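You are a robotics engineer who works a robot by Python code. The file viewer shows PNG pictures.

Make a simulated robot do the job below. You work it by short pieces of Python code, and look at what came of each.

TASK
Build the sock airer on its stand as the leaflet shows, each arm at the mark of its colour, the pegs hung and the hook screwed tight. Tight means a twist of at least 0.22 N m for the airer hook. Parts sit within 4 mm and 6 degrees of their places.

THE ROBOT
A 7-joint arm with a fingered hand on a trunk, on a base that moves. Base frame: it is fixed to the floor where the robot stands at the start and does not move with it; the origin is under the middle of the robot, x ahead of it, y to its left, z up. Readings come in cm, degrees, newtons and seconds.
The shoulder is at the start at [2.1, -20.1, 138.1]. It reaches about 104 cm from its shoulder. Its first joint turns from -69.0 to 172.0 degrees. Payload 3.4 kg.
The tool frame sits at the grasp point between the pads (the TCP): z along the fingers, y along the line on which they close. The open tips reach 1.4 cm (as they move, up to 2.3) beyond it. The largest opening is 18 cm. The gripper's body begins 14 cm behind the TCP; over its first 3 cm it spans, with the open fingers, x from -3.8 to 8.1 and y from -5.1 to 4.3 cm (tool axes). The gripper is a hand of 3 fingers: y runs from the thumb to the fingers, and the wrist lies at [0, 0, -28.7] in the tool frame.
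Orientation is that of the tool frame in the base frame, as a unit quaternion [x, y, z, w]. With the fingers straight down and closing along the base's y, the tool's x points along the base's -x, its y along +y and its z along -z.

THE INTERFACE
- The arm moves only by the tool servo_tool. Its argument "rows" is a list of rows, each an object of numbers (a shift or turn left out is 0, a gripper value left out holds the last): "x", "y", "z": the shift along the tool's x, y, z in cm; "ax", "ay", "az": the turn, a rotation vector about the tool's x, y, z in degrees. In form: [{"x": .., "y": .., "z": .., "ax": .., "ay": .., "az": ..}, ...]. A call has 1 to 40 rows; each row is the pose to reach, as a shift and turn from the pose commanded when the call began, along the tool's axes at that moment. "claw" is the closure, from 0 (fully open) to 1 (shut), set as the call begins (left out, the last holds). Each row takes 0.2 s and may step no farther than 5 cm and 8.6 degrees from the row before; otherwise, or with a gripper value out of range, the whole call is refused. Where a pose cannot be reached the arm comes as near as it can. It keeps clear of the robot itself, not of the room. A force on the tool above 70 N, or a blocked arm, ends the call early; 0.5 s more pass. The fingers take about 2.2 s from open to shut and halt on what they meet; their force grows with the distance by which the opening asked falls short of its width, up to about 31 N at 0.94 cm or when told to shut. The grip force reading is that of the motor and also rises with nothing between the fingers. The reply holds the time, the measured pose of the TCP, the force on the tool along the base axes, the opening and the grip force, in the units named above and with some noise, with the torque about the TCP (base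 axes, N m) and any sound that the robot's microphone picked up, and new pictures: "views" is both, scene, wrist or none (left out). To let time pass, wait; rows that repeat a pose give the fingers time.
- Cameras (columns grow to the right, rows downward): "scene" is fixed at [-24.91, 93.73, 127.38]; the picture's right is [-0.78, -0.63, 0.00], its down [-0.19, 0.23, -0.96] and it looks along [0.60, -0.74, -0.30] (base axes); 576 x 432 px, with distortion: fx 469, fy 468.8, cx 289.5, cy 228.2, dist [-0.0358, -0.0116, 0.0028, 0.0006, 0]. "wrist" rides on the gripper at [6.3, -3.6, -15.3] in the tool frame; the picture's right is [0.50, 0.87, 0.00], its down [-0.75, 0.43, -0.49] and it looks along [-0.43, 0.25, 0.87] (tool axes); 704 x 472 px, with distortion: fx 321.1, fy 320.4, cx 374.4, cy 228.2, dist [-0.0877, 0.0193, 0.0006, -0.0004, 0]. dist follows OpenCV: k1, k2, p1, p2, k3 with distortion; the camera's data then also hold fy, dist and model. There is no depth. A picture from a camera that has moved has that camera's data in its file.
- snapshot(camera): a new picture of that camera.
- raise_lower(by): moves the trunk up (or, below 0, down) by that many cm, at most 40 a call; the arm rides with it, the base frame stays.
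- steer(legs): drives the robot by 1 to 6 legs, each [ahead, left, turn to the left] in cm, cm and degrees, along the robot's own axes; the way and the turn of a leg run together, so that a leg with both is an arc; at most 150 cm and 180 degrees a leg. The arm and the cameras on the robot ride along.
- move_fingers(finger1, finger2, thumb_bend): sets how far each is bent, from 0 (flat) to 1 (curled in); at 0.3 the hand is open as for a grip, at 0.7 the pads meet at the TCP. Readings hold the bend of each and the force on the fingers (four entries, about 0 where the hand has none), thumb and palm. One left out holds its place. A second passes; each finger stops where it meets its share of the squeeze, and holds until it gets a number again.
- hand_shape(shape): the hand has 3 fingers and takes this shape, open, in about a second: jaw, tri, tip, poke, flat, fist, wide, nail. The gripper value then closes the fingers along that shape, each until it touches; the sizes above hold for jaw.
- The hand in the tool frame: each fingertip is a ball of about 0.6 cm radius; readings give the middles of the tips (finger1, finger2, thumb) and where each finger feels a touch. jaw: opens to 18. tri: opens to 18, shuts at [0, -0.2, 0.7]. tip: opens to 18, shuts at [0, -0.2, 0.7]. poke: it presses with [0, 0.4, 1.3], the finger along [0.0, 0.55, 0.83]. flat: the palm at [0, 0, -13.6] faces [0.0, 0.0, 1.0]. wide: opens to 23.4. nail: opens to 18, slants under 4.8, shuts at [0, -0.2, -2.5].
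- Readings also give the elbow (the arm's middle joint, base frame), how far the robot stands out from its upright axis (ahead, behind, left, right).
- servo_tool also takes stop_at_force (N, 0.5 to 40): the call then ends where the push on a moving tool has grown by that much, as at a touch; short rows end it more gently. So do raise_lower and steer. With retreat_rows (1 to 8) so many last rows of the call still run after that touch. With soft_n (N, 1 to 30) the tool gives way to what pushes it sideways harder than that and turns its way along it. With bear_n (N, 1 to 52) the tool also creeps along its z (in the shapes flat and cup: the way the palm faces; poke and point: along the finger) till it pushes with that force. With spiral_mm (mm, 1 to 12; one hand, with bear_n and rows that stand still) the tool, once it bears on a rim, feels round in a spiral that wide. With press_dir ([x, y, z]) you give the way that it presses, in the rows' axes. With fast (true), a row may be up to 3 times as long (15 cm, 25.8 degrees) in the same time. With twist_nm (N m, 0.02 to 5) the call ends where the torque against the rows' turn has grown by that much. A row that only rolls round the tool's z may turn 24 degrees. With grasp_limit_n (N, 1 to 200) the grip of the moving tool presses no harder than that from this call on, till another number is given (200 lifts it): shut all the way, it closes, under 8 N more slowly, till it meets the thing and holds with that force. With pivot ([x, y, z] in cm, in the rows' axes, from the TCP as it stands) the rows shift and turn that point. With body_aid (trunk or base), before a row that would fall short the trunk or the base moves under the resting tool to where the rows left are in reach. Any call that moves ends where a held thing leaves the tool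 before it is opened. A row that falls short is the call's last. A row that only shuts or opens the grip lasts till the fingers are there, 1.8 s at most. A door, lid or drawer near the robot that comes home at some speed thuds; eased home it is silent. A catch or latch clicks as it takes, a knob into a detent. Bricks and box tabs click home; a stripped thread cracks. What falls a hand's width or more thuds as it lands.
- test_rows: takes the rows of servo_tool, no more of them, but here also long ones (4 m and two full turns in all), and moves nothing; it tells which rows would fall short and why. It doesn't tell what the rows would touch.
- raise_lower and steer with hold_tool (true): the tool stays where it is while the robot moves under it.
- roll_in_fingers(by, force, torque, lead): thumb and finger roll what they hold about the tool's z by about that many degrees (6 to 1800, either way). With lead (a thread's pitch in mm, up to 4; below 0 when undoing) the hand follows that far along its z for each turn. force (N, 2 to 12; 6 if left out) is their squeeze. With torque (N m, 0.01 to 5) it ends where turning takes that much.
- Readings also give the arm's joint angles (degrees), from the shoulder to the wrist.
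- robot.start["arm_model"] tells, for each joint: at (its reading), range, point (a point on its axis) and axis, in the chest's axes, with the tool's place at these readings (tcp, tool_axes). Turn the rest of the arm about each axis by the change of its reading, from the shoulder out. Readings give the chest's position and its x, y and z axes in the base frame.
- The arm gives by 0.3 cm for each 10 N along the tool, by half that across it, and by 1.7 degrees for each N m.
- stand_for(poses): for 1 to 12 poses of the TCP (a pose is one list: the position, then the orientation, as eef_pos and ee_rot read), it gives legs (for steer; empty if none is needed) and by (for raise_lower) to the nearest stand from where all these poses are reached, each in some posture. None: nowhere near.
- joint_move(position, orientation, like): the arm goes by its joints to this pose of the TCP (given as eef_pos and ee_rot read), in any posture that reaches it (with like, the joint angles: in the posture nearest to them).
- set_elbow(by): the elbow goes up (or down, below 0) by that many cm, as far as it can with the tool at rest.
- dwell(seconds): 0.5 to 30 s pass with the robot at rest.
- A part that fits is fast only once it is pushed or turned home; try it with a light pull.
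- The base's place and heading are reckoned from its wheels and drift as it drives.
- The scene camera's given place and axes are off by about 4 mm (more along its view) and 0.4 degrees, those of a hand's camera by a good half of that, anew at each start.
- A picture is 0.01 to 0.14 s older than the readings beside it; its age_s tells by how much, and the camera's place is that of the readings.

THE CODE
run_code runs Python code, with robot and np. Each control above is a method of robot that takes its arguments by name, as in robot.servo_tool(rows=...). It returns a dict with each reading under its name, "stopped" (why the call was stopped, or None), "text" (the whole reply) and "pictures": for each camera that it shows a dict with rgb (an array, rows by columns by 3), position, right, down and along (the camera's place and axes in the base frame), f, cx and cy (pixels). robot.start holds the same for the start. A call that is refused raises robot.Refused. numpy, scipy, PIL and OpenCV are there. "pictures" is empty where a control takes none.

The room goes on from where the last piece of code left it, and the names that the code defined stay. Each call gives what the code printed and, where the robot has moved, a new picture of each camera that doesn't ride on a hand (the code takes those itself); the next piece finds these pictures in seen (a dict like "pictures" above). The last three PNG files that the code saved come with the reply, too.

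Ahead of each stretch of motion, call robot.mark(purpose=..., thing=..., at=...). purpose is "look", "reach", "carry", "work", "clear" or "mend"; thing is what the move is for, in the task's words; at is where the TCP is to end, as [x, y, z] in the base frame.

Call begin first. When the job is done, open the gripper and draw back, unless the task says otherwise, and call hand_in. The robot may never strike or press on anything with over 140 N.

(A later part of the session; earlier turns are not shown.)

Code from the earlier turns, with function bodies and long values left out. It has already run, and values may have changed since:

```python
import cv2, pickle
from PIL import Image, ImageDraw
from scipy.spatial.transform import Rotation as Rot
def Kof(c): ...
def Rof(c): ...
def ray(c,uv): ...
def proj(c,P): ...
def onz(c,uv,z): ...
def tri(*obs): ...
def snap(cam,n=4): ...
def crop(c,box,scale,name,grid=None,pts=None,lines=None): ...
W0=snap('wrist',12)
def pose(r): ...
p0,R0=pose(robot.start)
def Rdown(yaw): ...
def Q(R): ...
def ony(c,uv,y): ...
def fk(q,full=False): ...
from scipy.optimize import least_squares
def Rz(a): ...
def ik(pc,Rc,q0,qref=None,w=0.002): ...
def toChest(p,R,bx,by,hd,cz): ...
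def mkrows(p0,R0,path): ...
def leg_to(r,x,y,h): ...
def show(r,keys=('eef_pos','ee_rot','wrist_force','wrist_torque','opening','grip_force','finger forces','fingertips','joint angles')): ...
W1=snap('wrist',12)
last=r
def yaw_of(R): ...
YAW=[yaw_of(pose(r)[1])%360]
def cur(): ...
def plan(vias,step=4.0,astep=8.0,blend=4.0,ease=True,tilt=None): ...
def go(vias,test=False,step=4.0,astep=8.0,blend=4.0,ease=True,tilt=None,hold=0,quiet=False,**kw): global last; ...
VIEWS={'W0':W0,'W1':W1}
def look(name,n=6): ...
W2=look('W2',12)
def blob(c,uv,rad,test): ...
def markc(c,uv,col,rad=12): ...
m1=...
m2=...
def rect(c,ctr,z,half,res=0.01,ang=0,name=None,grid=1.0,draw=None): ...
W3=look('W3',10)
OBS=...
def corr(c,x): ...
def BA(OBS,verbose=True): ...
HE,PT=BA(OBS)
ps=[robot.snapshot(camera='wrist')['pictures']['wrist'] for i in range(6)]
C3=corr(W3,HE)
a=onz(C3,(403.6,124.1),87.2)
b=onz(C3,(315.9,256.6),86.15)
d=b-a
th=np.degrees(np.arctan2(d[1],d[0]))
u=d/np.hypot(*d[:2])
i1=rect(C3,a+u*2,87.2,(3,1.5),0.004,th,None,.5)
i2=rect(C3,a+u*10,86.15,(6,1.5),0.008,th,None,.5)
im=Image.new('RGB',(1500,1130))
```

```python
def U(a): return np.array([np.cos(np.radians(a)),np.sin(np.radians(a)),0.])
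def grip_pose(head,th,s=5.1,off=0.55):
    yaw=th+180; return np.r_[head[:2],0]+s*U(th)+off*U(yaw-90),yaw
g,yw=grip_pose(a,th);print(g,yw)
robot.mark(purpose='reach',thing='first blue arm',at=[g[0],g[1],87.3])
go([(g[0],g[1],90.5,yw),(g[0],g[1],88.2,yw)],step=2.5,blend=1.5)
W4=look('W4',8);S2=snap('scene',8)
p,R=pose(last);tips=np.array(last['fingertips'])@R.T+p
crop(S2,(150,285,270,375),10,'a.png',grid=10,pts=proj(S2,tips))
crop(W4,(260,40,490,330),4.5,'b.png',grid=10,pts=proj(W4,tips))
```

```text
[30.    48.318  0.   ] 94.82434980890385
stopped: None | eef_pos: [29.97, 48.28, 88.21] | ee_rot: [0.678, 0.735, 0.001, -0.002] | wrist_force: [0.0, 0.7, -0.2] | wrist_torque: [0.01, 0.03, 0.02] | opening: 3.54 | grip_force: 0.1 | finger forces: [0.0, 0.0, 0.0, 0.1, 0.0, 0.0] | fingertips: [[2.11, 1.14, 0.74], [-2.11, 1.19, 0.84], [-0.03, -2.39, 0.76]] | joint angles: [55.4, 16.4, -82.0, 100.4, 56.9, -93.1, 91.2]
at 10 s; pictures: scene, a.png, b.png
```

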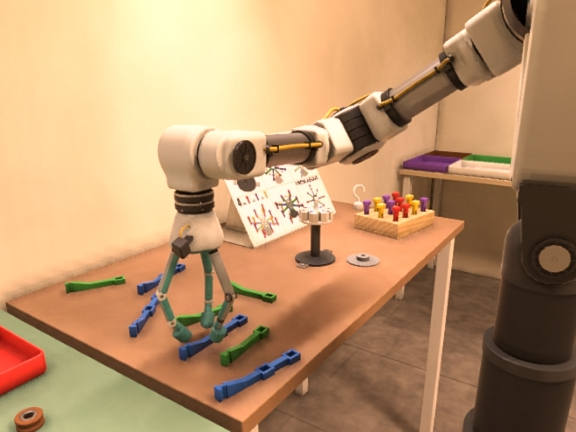

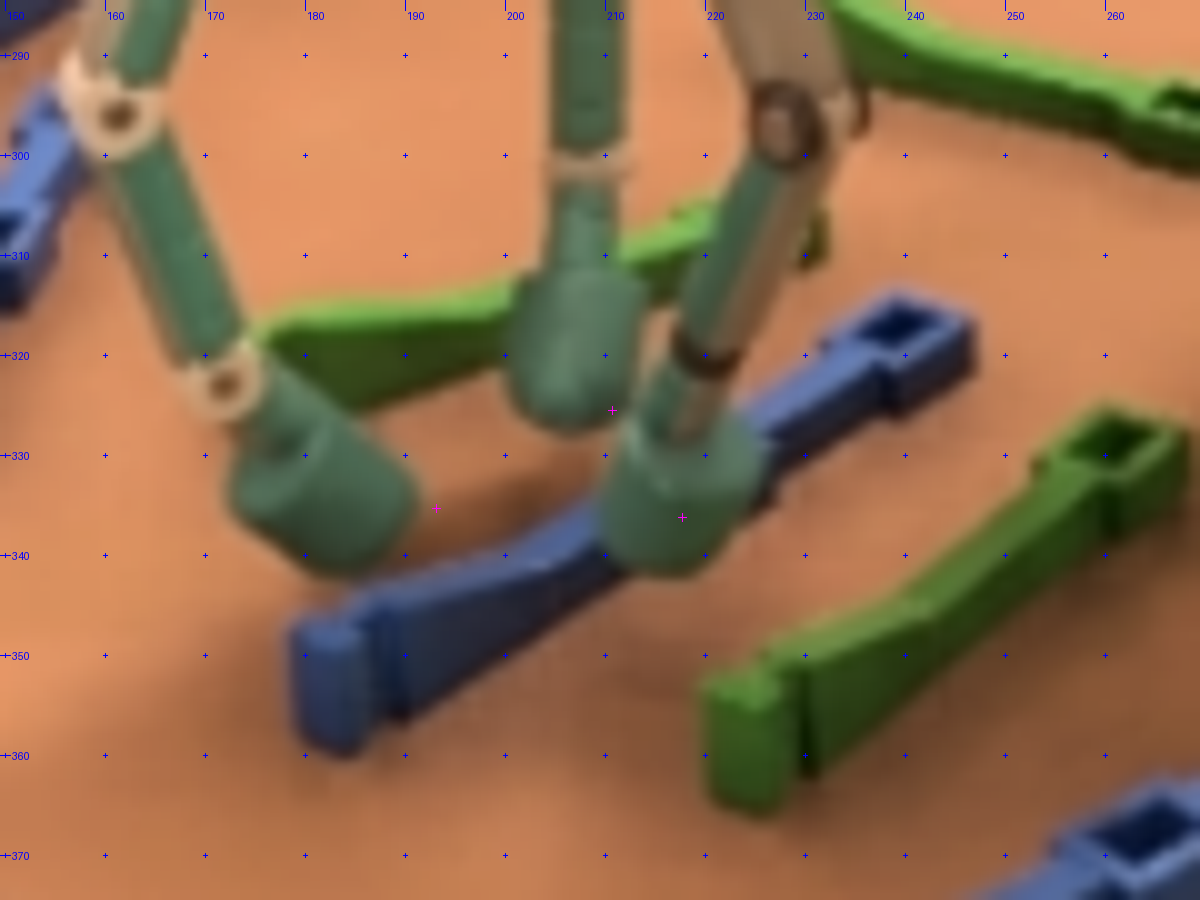

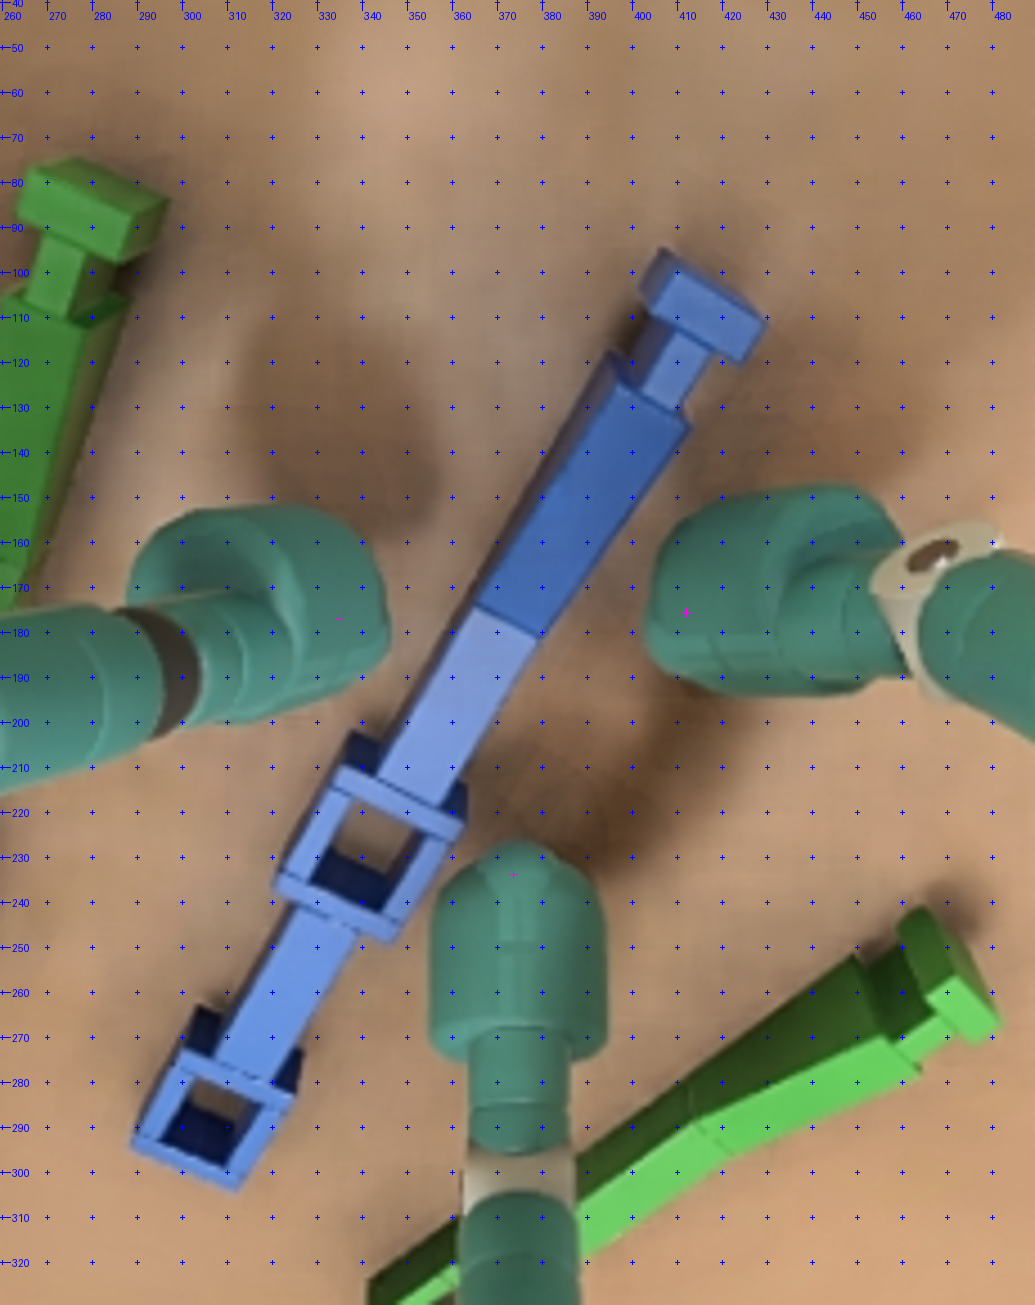

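```python
print(R0.T@(W0['position']-p0),R0.T@Rof(W0))
RM=np.mean([VIEWS[n]['tcp'][1].T@Rof(VIEWS[n]) for n in ['W1','W2','W3','W4']]+[R0.T@Rof(W0)],0);print(RM)
az=np.radians(60);tl=np.arcsin(-RM[2,1]);print(np.degrees(tl))
rt=np.array([np.cos(az),np.sin(az),0]);hz=np.array([-np.sin(az),np.cos(az),0]);al=hz*np.sin(tl)+np.array([0,0,np.cos(tl)])
RM=np.c_[rt,np.cross(al,rt),al];PMT=np.array([6.3,-3.637,-15.33]);print(RM)
def tool_of(c):
    R=Rof(c)@RM.T;return np.array(c['position'])-R@PMT,R
for n in ['W0','W1','W2','W3','W4']: print(n,tool_of(VIEWS[n])[0],yaw_of(tool_of(VIEWS[n])[1]),VIEWS[n].get('tcp',[p0])[0])
def cur():
    p,R=tool_of(robot.snapshot(camera='wrist')['pictures']['wrist']); y=yaw_of(R); y=YAW[0]+((y-YAW[0]+180)%360-180); YAW[0]=y; return p,R,y
p,R,y=cur()
go([(g[0],g[1],86.3,yw)],step=0.2,ease=False,stop_at_force=2)
print(last['text']);print(cur()[0])
```

```text
[  6.234  -3.545 -15.42 ] [[ 0.497 -0.756 -0.426]
 [ 0.868  0.433  0.244]
 [ 0.    -0.491  0.871]]
[[ 0.499 -0.754 -0.426]
 [ 0.866  0.435  0.245]
 [ 0.001 -0.492  0.871]]
29.467057022998816
[[ 0.5   -0.754 -0.426]
 [ 0.866  0.435  0.246]
 [ 0.    -0.492  0.871]]
W0 [ 36.865 -51.704 117.101] -179.9668745828598 [ 36.8  -51.76 117.02]
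W1 [ 33.459  -9.926 117.255] -164.69347388188766 [ 33.46  -9.9  117.04]
W2 [ 41.133   6.197 106.312] 168.1691361749928 [ 41.15   6.21 106.33]
W3 [28.999 49.92  94.695] 96.76854770010553 [28.98 49.96 94.77]
W4 [30.03  48.239 88.392] 94.63107925105683 [29.97 48.28 88.21]
stopped: stopped in row 11: the force on the tool changed by as much as was asked; the commanded pose now lies on the row's line, as far along as the tool got | eef_pos: [30.04, 48.33, 86.54] | ee_rot: [0.674, 0.739, 0.001, 0.003] | wrist_force: [-0.1, -0.5, -0.4] | wrist_torque: [0.01, -0.02, 0.0] | opening: 3.57 | grip_force: 0.1 | finger forces: [0.3, 0.0, 0.0, 0.0, 0.1, 0.0] | fingertips: [[2.15, 1.2, 0.67], [-2.11, 1.19, 0.84], [-0.03, -2.39, 0.76]] | joint angles: [54.5, 15.7, -83.0, 98.3, 55.4, -91.7, 90.1]
clock: 13.3
eef_pos: [30.04, 48.33, 86.54]
ee_rot: [0.674, 0.739, 0.001, 0.003]
wrist_force: [-0.1, -0.5, -0.4]
wrist_torque: [0.01, -0.02, 0.0]
opening: 3.57
grip_force: 0.1
shape: jaw
bend: [0.62, 0.62, 0.62]
finger forces: [0.3, 0.0, 0.0, 0.0, 0.1, 0.0]
fingertips: [[2.15, 1.2, 0.67], [-2.11, 1.19, 0.84], [-0.03, -2.39, 0.76]]
joint angles: [54.5, 15.7, -83.0, 98.3, 55.4, -91.7, 90.1]
elbow: [23.37, 12.34, 116.46]
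joints allow a turn about the tool's z of: [130.0, -270.0]
trunk travel left (down, up): [-48.6, 5.6]
robot x, y, heading: [-15.53, 30.17, 15.3]
stands out: [54.0, 26.3, 26.4, 34.0]
chest position: [-15.07, 29.99, 138.03]
chest axes: [[0.9651, 0.2617, -0.0045], [-0.2617, 0.9652, 0.0023], [0.005, -0.001, 1.0]]
stopped in row 11: the force on the tool changed by as much as was asked; the commanded pose now lies on the row's line, as far along as the tool got
[30.083 48.279 86.57 ]
at 13 s; pictures: scene
```

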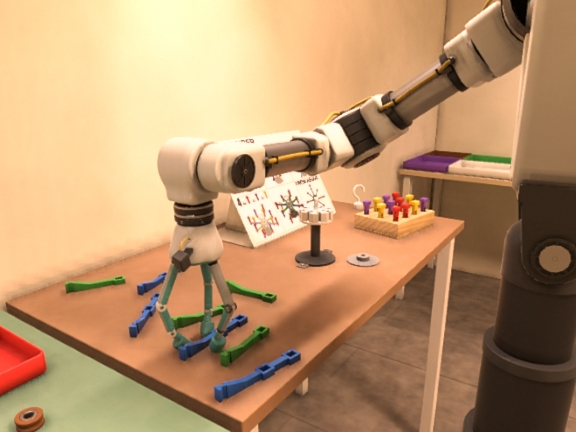

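```python
W5=look('W5',8);S2=snap('scene',8)
p,R=pose(last);tips=np.array(last['fingertips'])@R.T+p
crop(S2,(150,285,270,375),10,'a.png',grid=10,pts=proj(S2,tips))
crop(W5,(260,40,490,330),4.5,'b.png',grid=10,pts=proj(W5,tips))
```

```text
at 13 s; pictures: a.png, b.png
```

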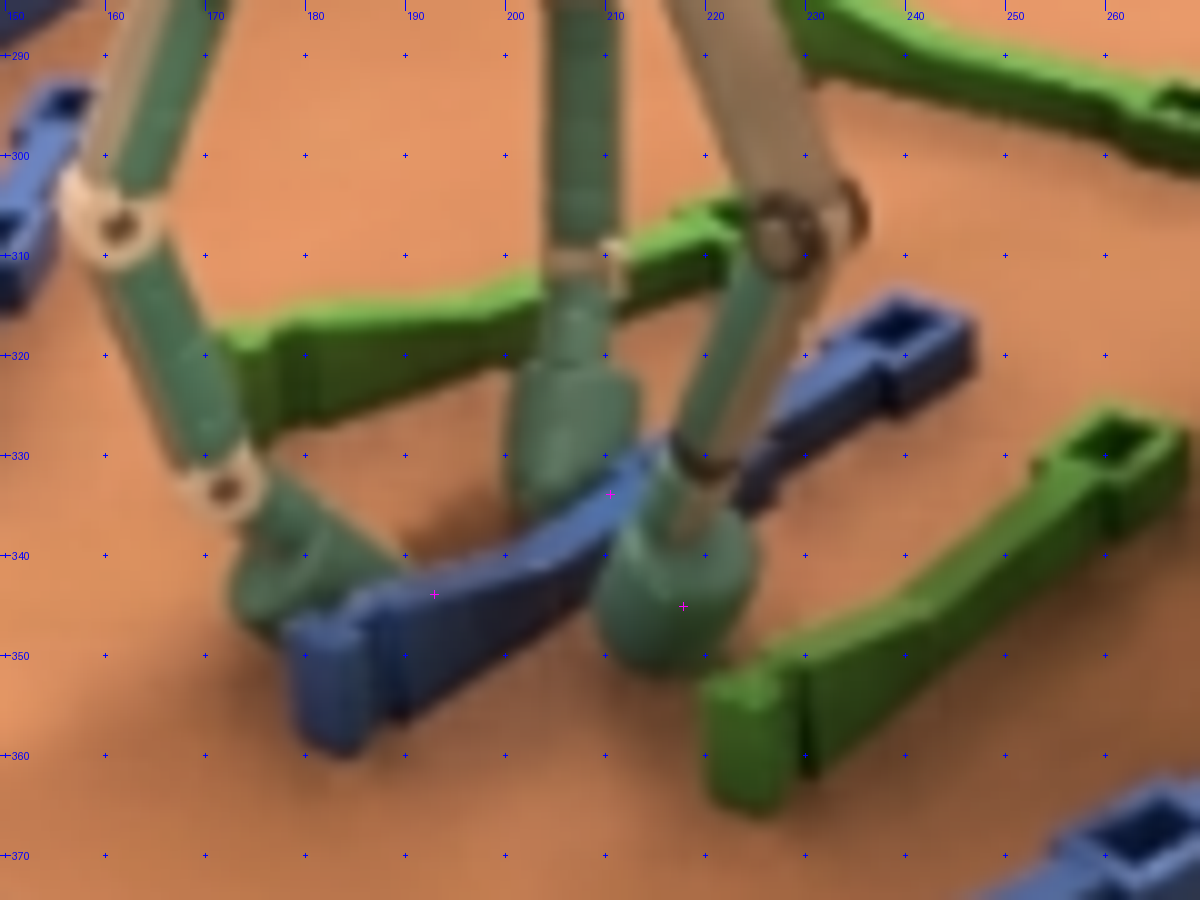

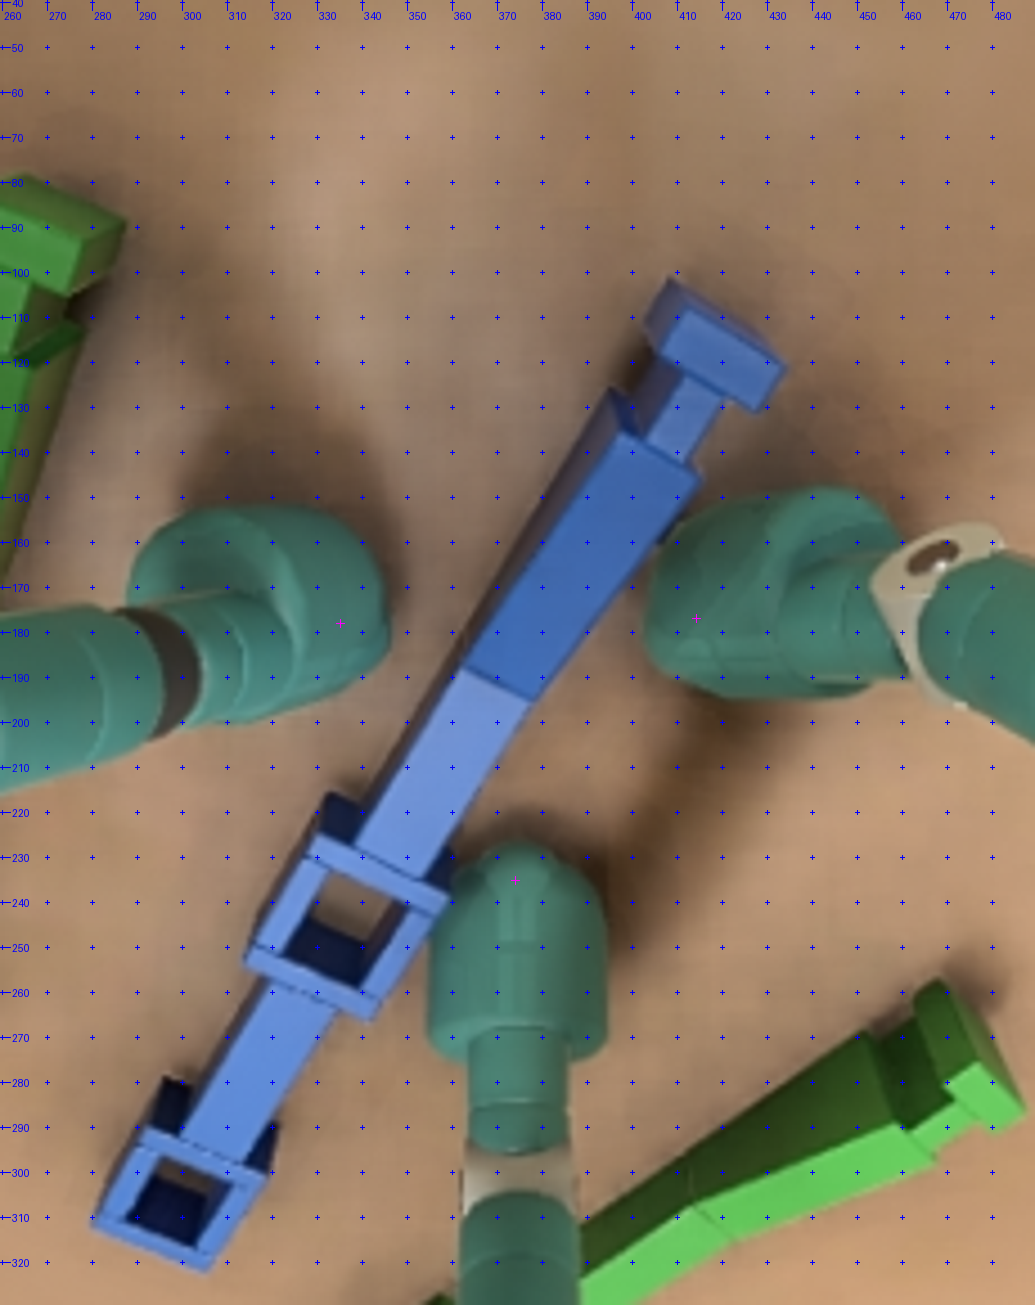

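```python
def act(**kw):
    global last
    q=kw.pop('quiet',False)
    last=robot.servo_tool(**kw)
    if not q: show(last)
    return last
act(rows=[{}],claw=1.0,grasp_limit_n=20)
print(last['text'])
W6=look('W6',8);S2=snap('scene',8)
p,R=pose(last);tips=np.array(last['fingertips'])@R.T+p
crop(S2,(150,285,270,375),10,'a.png',grid=10,pts=proj(S2,tips))
crop(W6,(260,40,490,330),4.5,'b.png',grid=10,pts=proj(W6,tips))
```

```text
stopped: None | eef_pos: [29.96, 48.45, 86.49] | ee_rot: [0.675, 0.738, -0.001, 0.002] | wrist_force: [0.3, 0.6, -0.3] | wrist_torque: [-0.01, -0.01, 0.0] | opening: 1.04 | grip_force: 20.4 | finger forces: [6.6, 5.1, 0.0, 0.0, 7.3, 0.1] | fingertips: [[0.37, 0.33, 0.73], [-0.51, 0.38, 0.57], [0.05, -1.39, 0.65]] | joint angles: [54.4, 15.6, -83.1, 98.4, 55.3, -91.7, 90.2]
clock: 14.9
eef_pos: [29.96, 48.45, 86.49]
ee_rot: [0.675, 0.738, -0.001, 0.002]
wrist_force: [0.3, 0.6, -0.3]
mean force: [0.02, -0.09, 0.37]
wrist_torque: [-0.01, -0.01, 0.0]
opening: 1.04
grip_force: 20.4
shape: jaw
bend: [0.7, 0.7, 0.66]
finger forces: [6.6, 5.1, 0.0, 0.0, 7.3, 0.1]
fingertips: [[0.37, 0.33, 0.73], [-0.51, 0.38, 0.57], [0.05, -1.39, 0.65]]
touch: [[0.18, 0.15, 0.65], [-0.43, 0.06, 0.63], [0.04, -1.05, 0.7]]
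joint angles: [54.4, 15.6, -83.1, 98.4, 55.3, -91.7, 90.2]
elbow: [23.37, 12.34, 116.46]
joints allow a turn about the tool's z of: [130.0, -270.0]
trunk travel left (down, up): [-48.6, 5.6]
robot x, y, heading: [-15.53, 30.17, 15.3]
stands out: [53.2, 26.3, 26.4, 33.9]
chest position: [-15.06, 29.99, 138.03]
chest axes: [[0.9651, 0.2617, -0.0046], [-0.2617, 0.9652, 0.0023], [0.005, -0.001, 1.0]]
at 15 s; pictures: scene, a.png, b.png
```

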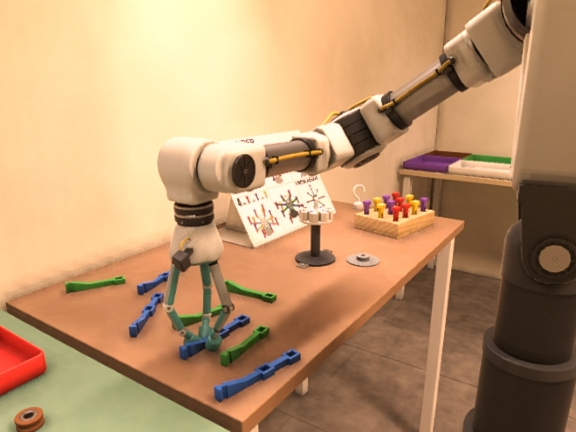

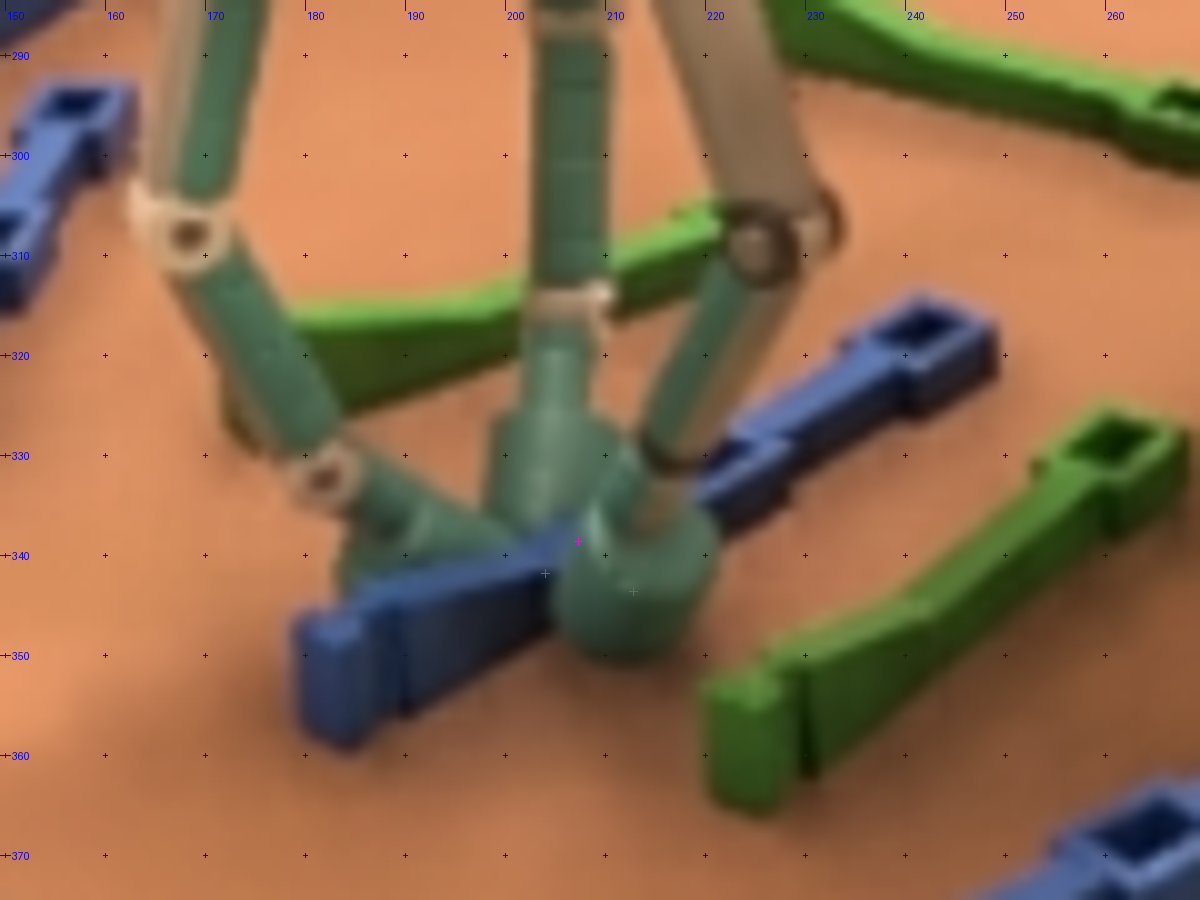

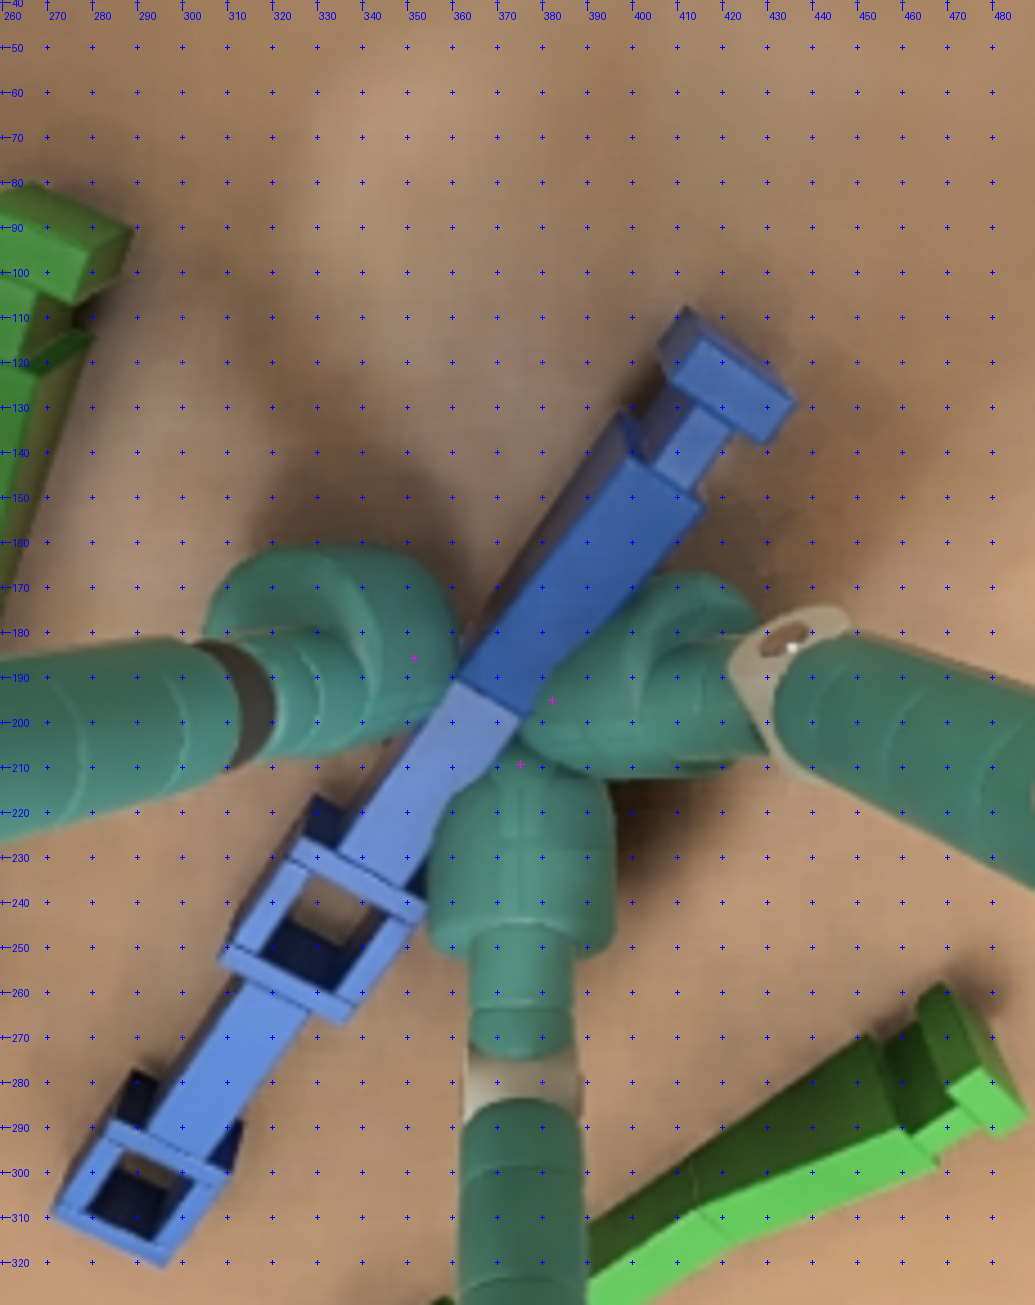

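```python
from scipy.ndimage import map_coordinates, gaussian_filter
from scipy.spatial import ConvexHull
DIM=dict(hl=.3,hw=.6,H=2.2,nw=.25,s1=1.1,s2=4.5,bw=.5,h=1.2,ro=1.15,rw=.95,ri=.75,rj=.56,m=8.5,t=14.0,g=10.0)
def boxv(x0,x1,y0,y1,z0,z1,z1b=None):
    z1b=z1 if z1b is None else z1b
    return np.array([[x,y,z] for x,zt in((x0,z1),(x1,z1b)) for y in(y0,y1) for z in(z0,zt)],float)
def arm_model(col,D=DIM):
    d=type('d',(),D); rings=[d.m,d.t] if col=='B' else [d.g]
    sol=[boxv(-d.hl,d.hl,-d.hw,d.hw,0,d.H),boxv(d.hl,d.s1,-d.nw,d.nw,0,d.H),boxv(d.s1,d.s2,-d.bw,d.bw,0,d.H,d.h)]
    E=[]
    def e(a,b): E.append((a,b))
    for s in(-1,1):
        e((s*d.hl,-d.hw,d.H),(s*d.hl,d.hw,d.H)) if s<0 else None
        e((d.hl,s*d.nw,d.H),(d.hl,s*d.hw,d.H))
        e((-d.hl,s*d.hw,d.H),(d.hl,s*d.hw,d.H)); e((-d.hl,s*d.hw,0),(d.hl,s*d.hw,0))
        e((-d.hl,s*d.hw,0),(-d.hl,s*d.hw,d.H)); e((d.hl,s*d.hw,0),(d.hl,s*d.hw,d.H))
        e((d.hl,s*d.nw,d.H),(d.s1,s*d.nw,d.H))
        e((d.s1,s*d.bw,d.H),(d.s2,s*d.bw,d.h)); e((d.s1,s*d.bw,0),(d.s2,s*d.bw,0)); e((d.s1,s*d.bw,0),(d.s1,s*d.bw,d.H))
    e((-d.hl,-d.hw,0),(-d.hl,d.hw,0)); e((d.s1,-d.bw,d.H),(d.s1,d.bw,d.H)); e((d.s2,-d.bw,d.h),(d.s2,d.bw,d.h))
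    x=d.s2
    for c in rings:
        sol.append(boxv(x,c-d.ro,-d.bw,d.bw,0,d.h))
        for s in(-1,1):
            e((x,s*d.bw,d.h),(c-d.ro,s*d.bw,d.h)); e((x,s*d.bw,0),(c-d.ro,s*d.bw,0))
            sol.append(boxv(*sorted((c+s*d.ri,c+s*d.ro)),-d.rw,d.rw,0,d.h)); sol.append(boxv(c-d.ri,c+d.ri,*sorted((s*d.rj,s*d.rw)),0,d.h))
            e((c-d.ro,s*d.rw,d.h),(c+d.ro,s*d.rw,d.h)); e((c-d.ro,s*d.rw,0),(c+d.ro,s*d.rw,0))
            e((c-d.ri,s*d.rj,d.h),(c+d.ri,s*d.rj,d.h)); e((c+s*d.ri,-d.rj,d.h),(c+s*d.ri,d.rj,d.h)); e((c+s*d.ri,-d.rj,0),(c+s*d.ri,d.rj,0))
            for z in(0,d.h):
                e((c-d.ro,s*d.bw,z),(c-d.ro,s*d.rw,z))
                if c!=rings[-1]: e((c+d.ro,s*d.bw,z),(c+d.ro,s*d.rw,z))
        x=c+d.ro
    for z in(0,d.h): e((x,-d.rw,z),(x,d.rw,z))
    return np.array(E,float),sol
def planes(sol): return [np.unique(ConvexHull(v).equations.round(6),axis=0) for v in sol]
def hidden(P,C,pl,eps=0.015):
    D=C-P; hid=np.zeros(len(P),bool)
    for q in pl:
        a=P@q[:,:3].T+q[:,3]+eps; b=D@q[:,:3].T
        with np.errstate(divide='ignore',invalid='ignore'): t=-a/b
        lo=np.where(b<0,t,-np.inf).max(1); hi=np.where(b>0,t,np.inf).min(1)
        par=((b==0)&(a>0)).any(1)
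        hid|=(np.maximum(lo,0)<np.minimum(hi,1))&~par
    return hid
def sample_idx(E,ds=0.12,margin=0.07):
    I=[];T=[]
    for i,(a,b) in enumerate(E):
        L=np.linalg.norm(b-a);n=max(1,int((L-2*margin)/ds)+1)
        t=np.linspace(margin/L,1-margin/L,n) if n>1 else [.5]
        I+=[i]*n;T+=list(t)
    return np.array(I),np.array(T)
def finger_mask(c,dil=5):
    a=c['rgb'].astype(float);r_,g_,b_=a[...,0],a[...,1],a[...,2]
    m=(g_>r_*1.22)&(b_>g_*.74)&(b_<g_*1.03)&(g_>35)
    m=cv2.morphologyEx(m.astype(np.uint8),cv2.MORPH_OPEN,np.ones((4,4),np.uint8))
    return cv2.dilate(m,np.ones((dil,dil),np.uint8))>0
def edge_search(img,uv,nrm,rng,minstr=4):
    ts=np.arange(-rng-1,rng+1.01,.25)
    X=uv[:,None,:]+ts[None,:,None]*nrm[:,None,:]; tg=np.c_[-nrm[:,1],nrm[:,0]]
    prof=0
    for o in(-.7,0,.7):
        Y=X+o*tg[:,None,:]
        prof=prof+np.stack([map_coordinates(img[...,k],[Y[...,1],Y[...,0]],order=1,mode='nearest') for k in range(3)],-1)/3
    G=np.linalg.norm(prof[:,4:]-prof[:,:-4],axis=-1); tt=ts[2:-2]
    pk=np.zeros_like(G,bool);pk[:,1:-1]=(G[:,1:-1]>=G[:,:-2])&(G[:,1:-1]>G[:,2:])
    sc=np.where(pk,np.sqrt(G)*np.exp(-.5*(tt/(rng*.7))**2),0);j=np.clip(sc.argmax(1),1,G.shape[1]-2);i=np.arange(len(uv))
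    den=G[i,j-1]-2*G[i,j]+G[i,j+1];off=np.where(den<0,.5*(G[i,j-1]-G[i,j+1])/np.where(den<0,den,-1),0)
    return tt[j]+.25*np.clip(off,-1,1),np.where((sc.max(1)>0)&(G[i,j]>minstr),G[i,j],0)
def prep(c):
    if '_img' not in c: c['_img']=gaussian_filter(c['rgb'].astype(float),(.5,.5,0)); c['_mask']=finger_mask(c)
    return c
def measure(c,E,pl,t,R,rng,IT=None,extra=None,usemask=True):
    I,T=IT if IT is not None else sample_idx(E)
    P=E[I,0]*(1-T[:,None])+E[I,1]*T[:,None]; Dv=E[I,1]-E[I,0];Dv/=np.linalg.norm(Dv,axis=1)[:,None]
    ok=~hidden(P,R.T@(c['position']-t),pl)
    if extra is not None: ok&=~extra(P@R.T+t)
    uv=proj(c,P@R.T+t);tg=proj(c,(P+.01*Dv)@R.T+t)-uv;ln=np.linalg.norm(tg,axis=1);tg/=ln[:,None]+1e-12;n=np.c_[-tg[:,1],tg[:,0]]
    Hh,Ww=c['rgb'].shape[:2]
    ok&=(uv[:,0]>3)&(uv[:,0]<Ww-4)&(uv[:,1]>3)&(uv[:,1]<Hh-4)
    ui=np.clip(uv.round().astype(int),0,[Ww-1,Hh-1])
    if usemask: ok&=~c['_mask'][ui[:,1],ui[:,0]]
    d,s=edge_search(c['_img'],uv,n,rng);ok&=s>0
    w=np.minimum(s/20,1)*np.minimum(1,np.sqrt(ln/np.max(ln)*1.2))
    return I[ok],T[ok],(uv+d[:,None]*n)[ok],n[ok],w[ok]
def edge_res(c,E,M,t,R):
    I,T,uv,n,w=M;P=E[I,0]*(1-T[:,None])+E[I,1]*T[:,None]
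    return ((proj(c,P@R.T+t)-uv)*n).sum(1)*w
def x2pose(x): return np.array(x[:3]),Rot.from_euler('ZYX',x[3:6],degrees=True).as_matrix()   # x,y,z,yaw,pitch,roll
def fit(c,model,x0,sig,rngs=(6,4,2.5,1.5,1.2),extra=None,xp=None,usemask=True):
    prep(c);E,sol=model;pl=planes(sol);IT=sample_idx(E);x=np.array(x0,float);sig=np.array(sig,float);xp=x.copy() if xp is None else np.array(xp,float)
    for rng in rngs:
        M=measure(c,E,pl,*x2pose(x),rng,IT,extra,usemask);k=max(.3,rng*.25)
        def f(x):
            e=edge_res(c,E,M,*x2pose(x)); return np.r_[np.sign(e)*k*np.sqrt(np.log1p((e/k)**2)),(x-xp)/sig*.6]
        r=least_squares(f,x);x=r.x
    e=edge_res(c,E,M,*x2pose(x))
    return x,dict(n=len(e),med=float(np.median(abs(e/M[4])).round(2)),sd=np.sqrt(np.diag(np.linalg.inv(r.jac.T@r.jac)))*.6)
def overlay(c,items,box=None,scale=5,name='a.png',pad=15):
    pts=[]
    for (E,sol),x in items:
        t,R=x2pose(x);I,T=sample_idx(E,.05,.01);P=E[I,0]*(1-T[:,None])+E[I,1]*T[:,None]
        P=P[~hidden(P,R.T@(c['position']-t),planes(sol))];pts.append(proj(c,P@R.T+t))
    pts=np.vstack(pts)
    if box is None: box=(max(0,pts[:,0].min()-pad),max(0,pts[:,1].min()-pad),min(704,pts[:,0].max()+pad),min(472,pts[:,1].max()+pad))
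    im=crop(c,box,scale,None);d=ImageDraw.Draw(im)
    for u,v in pts: d.point(((u+.5-int(box[0]))*scale,(v+.5-int(box[1]))*scale),fill=(255,0,255) );d.point(((u+.5-int(box[0]))*scale+1,(v+.5-int(box[1]))*scale),fill=(255,255,0))
    if name: im.save(name)
    return im
MB=arm_model('B');FX={}
for n in ['W3','W4','W5','W6']:
    c=corr(VIEWS[n],HE);x,inf=fit(c,MB,[29.02,53.35 if n!='W6' else 53.2,85,-85.2 if n!='W6' else -88,0,0],[1,1,1,5,3,3]);FX[n]=x;print(n,x,inf)
    if n in('W5','W6'): overlay(c,[(MB,x)],name='a.png' if n=='W5' else 'b.png')
```

```text
W3 [ 29.178  53.143  84.272 -85.456  -1.561  -0.026] {'n': 603, 'med': 0.15, 'sd': array([0.022, 0.029, 0.109, 0.072, 0.338, 0.27 ])}
W4 [ 29.159  53.288  84.955 -85.335  -0.086  -0.035] {'n': 618, 'med': 0.18, 'sd': array([0.012, 0.013, 0.056, 0.049, 0.202, 0.208])}
W5 [ 29.178  53.147  84.882 -85.29   -0.214   0.138] {'n': 613, 'med': 0.2, 'sd': array([0.012, 0.013, 0.052, 0.049, 0.188, 0.197])}
W6 [ 29.459  53.053  84.766 -88.687  -0.313   0.634] {'n': 549, 'med': 0.2, 'sd': array([0.012, 0.013, 0.051, 0.051, 0.187, 0.221])}
at 15 s; pictures: a.png, b.png
```

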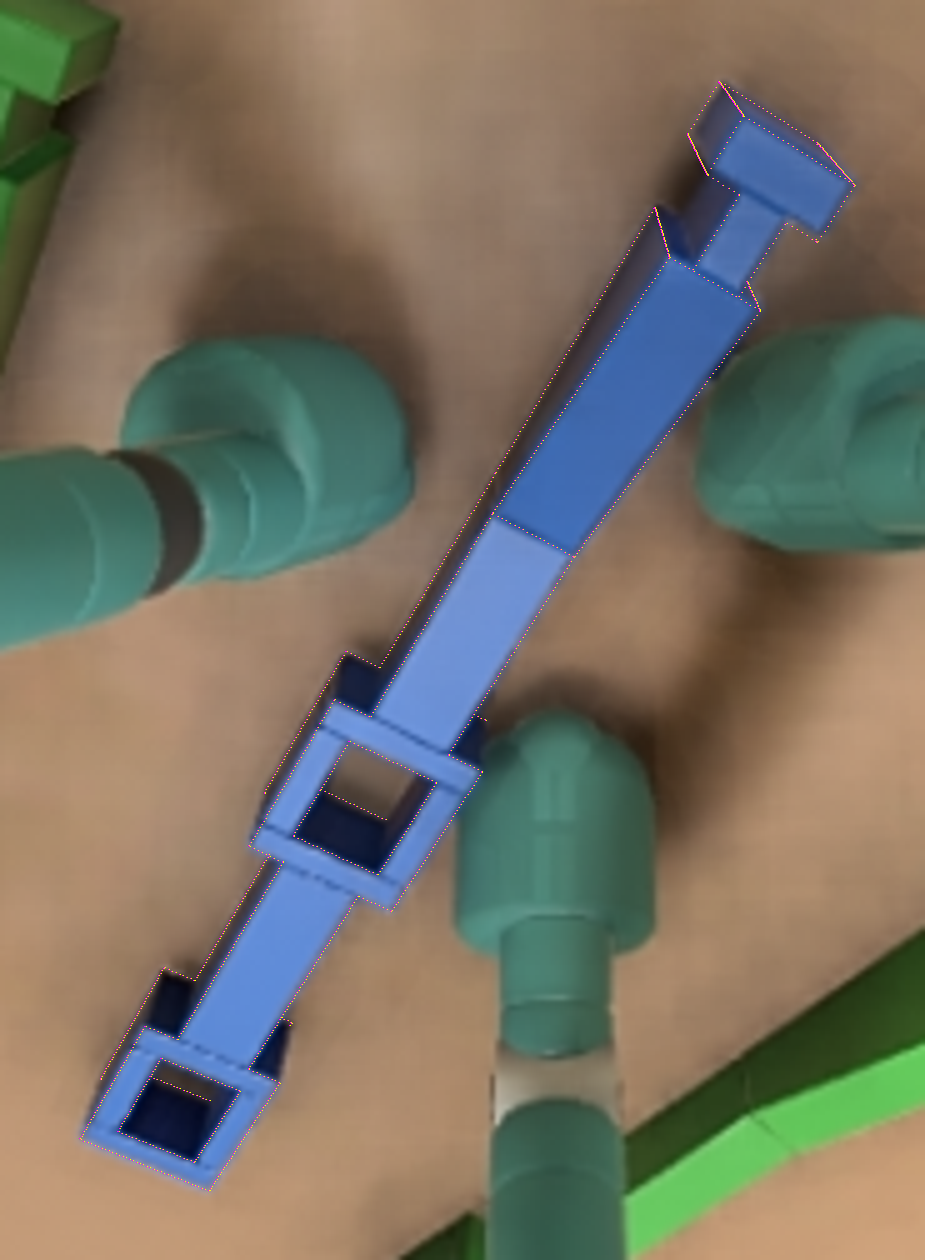

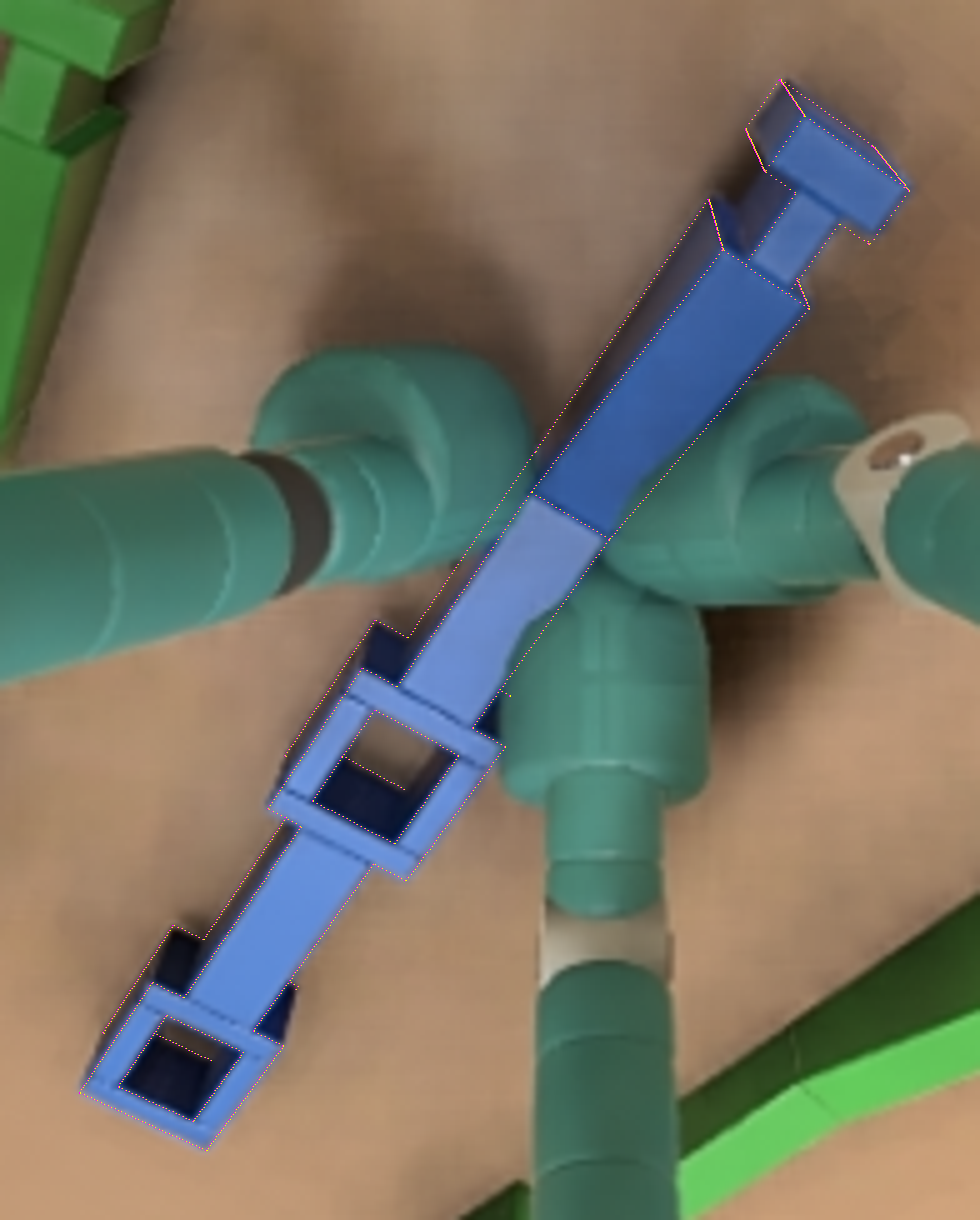

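```python
HD=dict(mr=2.1,ml=.45,mw=.4,r0=2.66,r1=3.34,r2=3.77,pw=.64,nw=.29)
def hub_model(D=HD,skip=(),marks_only=False):
    d=type('d',(),D);E=[];t=np.tan(np.radians(22.5))
    for k in range(8):
        Rk=Rz(45*k)
        def e(a,b,z=0): E.append((Rk@[a[0],a[1],z],Rk@[b[0],b[1],z]))
        for s in(-1,1):
            e((d.mr+s*d.ml,-d.mw),(d.mr+s*d.ml,d.mw),.02); e((d.mr-d.ml,s*d.mw),(d.mr+d.ml,s*d.mw),.02)
            if marks_only: continue
            e((d.r2,s*d.nw),(d.r2,s*d.r2*t))
            if k not in skip:
                e((d.r0,s*d.pw),(d.r1,s*d.pw)); e((d.r1,s*d.nw),(d.r1,s*d.pw)); e((d.r1,s*d.nw),(d.r2,s*d.nw))
        if k not in skip and not marks_only: e((d.r0,-d.pw),(d.r0,d.pw))
    a=np.radians(np.arange(12)*30);stud=np.array([[.5*np.cos(x),.5*np.sin(x),z] for x in a for z in(0,3.1)])
    return np.array(E,float),[stud]
# initial arm poses (head x,y, direction)
def from_pts(head,tip):
    d=np.array(tip)[:2]-np.array(head)[:2];return np.degrees(np.arctan2(d[1],d[0]))
ARM={}
def set_by_tip(k,tip,other,L):
    th=from_pts(other,tip);ARM[k]=np.r_[np.array(tip)[:2]-L*U(th)[:2],th]
C1=corr(W1,HE)
set_by_tip('B4',PT['B4t'],PT['B4m'],14);set_by_tip('B3',PT['B3t'],PT['B3m'],14)
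set_by_tip('G3',PT['G3t'],onz(C1,(491,304.3),87.2),10);set_by_tip('G2',PT['G2t'],PT['G2h'],10)
set_by_tip('G4',onz(corr(W2,HE),(547.4,333.3),86.2),onz(C3,(661,344),87.2),10)
set_by_tip('B1',onz(C3,(176.3,131.5),86.2),onz(C3,(213,72.5),86.2),14)
hG1=onz(C3,(304.5,104),87.2);ARM['G1']=np.r_[hG1[:2],from_pts(hG1,onz(C3,(285,157),86.2))]
ARM['B2']=np.array([29.17,53.25,-85.3])
print(ARM)
def occl(c):   # static mask of the finger links for a view
    return c
MG=arm_model('G');MOD={'B':MB,'G':MG}
seen_in={'W1':['B3','B4','G2','G3','G4'],'W2':['B4'],'W3':['B1','B2','B3','B4','G1','G2','G3'],'W4':['B2','G2','G1','B3'],'W5':['B2','G2','B3']}
for v,ks in seen_in.items():
    c=corr(VIEWS[v],HE)
    for k in ks:
        x,inf=fit(c,MOD[k[0]],[*ARM[k][:2],85,ARM[k][2],0,0],[.5,.5,.01,3,.01,.01],rngs=(4,2.5,1.5,1.2));print(v,k,x[[0,1,3]],inf['n'],inf['med'])
        if v=='W3': ARM[k]=x[[0,1,3]]
overlay(C3,[(MOD[k[0]],[*ARM[k][:2],85,ARM[k][2],0,0]) for k in ARM],box=(140,0,680,430),scale=3)
```

```text
{'B4': array([ 54.594,  43.47 , -72.676]), 'B3': array([ 41.222,  54.217, -53.683]), 'G3': array([  41.977,   30.806, -170.178]), 'G2': array([  37.628,   47.592, -101.297]), 'G4': array([  67.234,   51.941, -114.045]), 'B1': array([ 17.389,  56.802, -96.921]), 'G1': array([ 22.751,  50.44 , -81.024]), 'B2': array([ 29.17,  53.25, -85.3 ])}
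W1 B3 [ 41.16   54.315 -53.195] 566 0.19
W1 B4 [ 54.606  43.468 -72.646] 561 0.18
W1 G2 [  37.582   47.673 -100.957] 451 0.26
W1 G3 [  42.012   30.726 -170.856] 394 0.25
W1 G4 [  67.379   52.006 -113.981] 420 0.22
W2 B4 [ 54.599  43.476 -72.754] 479 0.23
W3 B1 [ 17.363  56.774 -96.846] 444 0.14
W3 B2 [ 29.047  53.38  -85.236] 606 0.22
W3 B3 [ 41.177  54.215 -53.159] 462 0.16
W3 B4 [ 54.585  43.505 -72.747] 562 0.22
W3 G1 [ 22.788  50.359 -80.822] 292 0.25
W3 G2 [  37.569   47.584 -100.815] 274 0.2
W3 G3 [  41.992   30.993 -169.353] 335 0.28
W4 B2 [ 29.151  53.301 -85.319] 620 0.19
W4 G2 [  37.814   47.431 -101.523] 281 0.41
W4 G1 [ 22.839  50.317 -80.793] 337 0.24
W4 B3 [ 41.378  54.144 -53.137] 134 0.24
W5 B2 [ 29.151  53.192 -85.242] 619 0.2
W5 G2 [  37.858   47.712 -101.298] 277 0.31
W5 B3 [ 41.335  54.02  -53.047] 118 0.22
at 15 s; pictures: a.png
```

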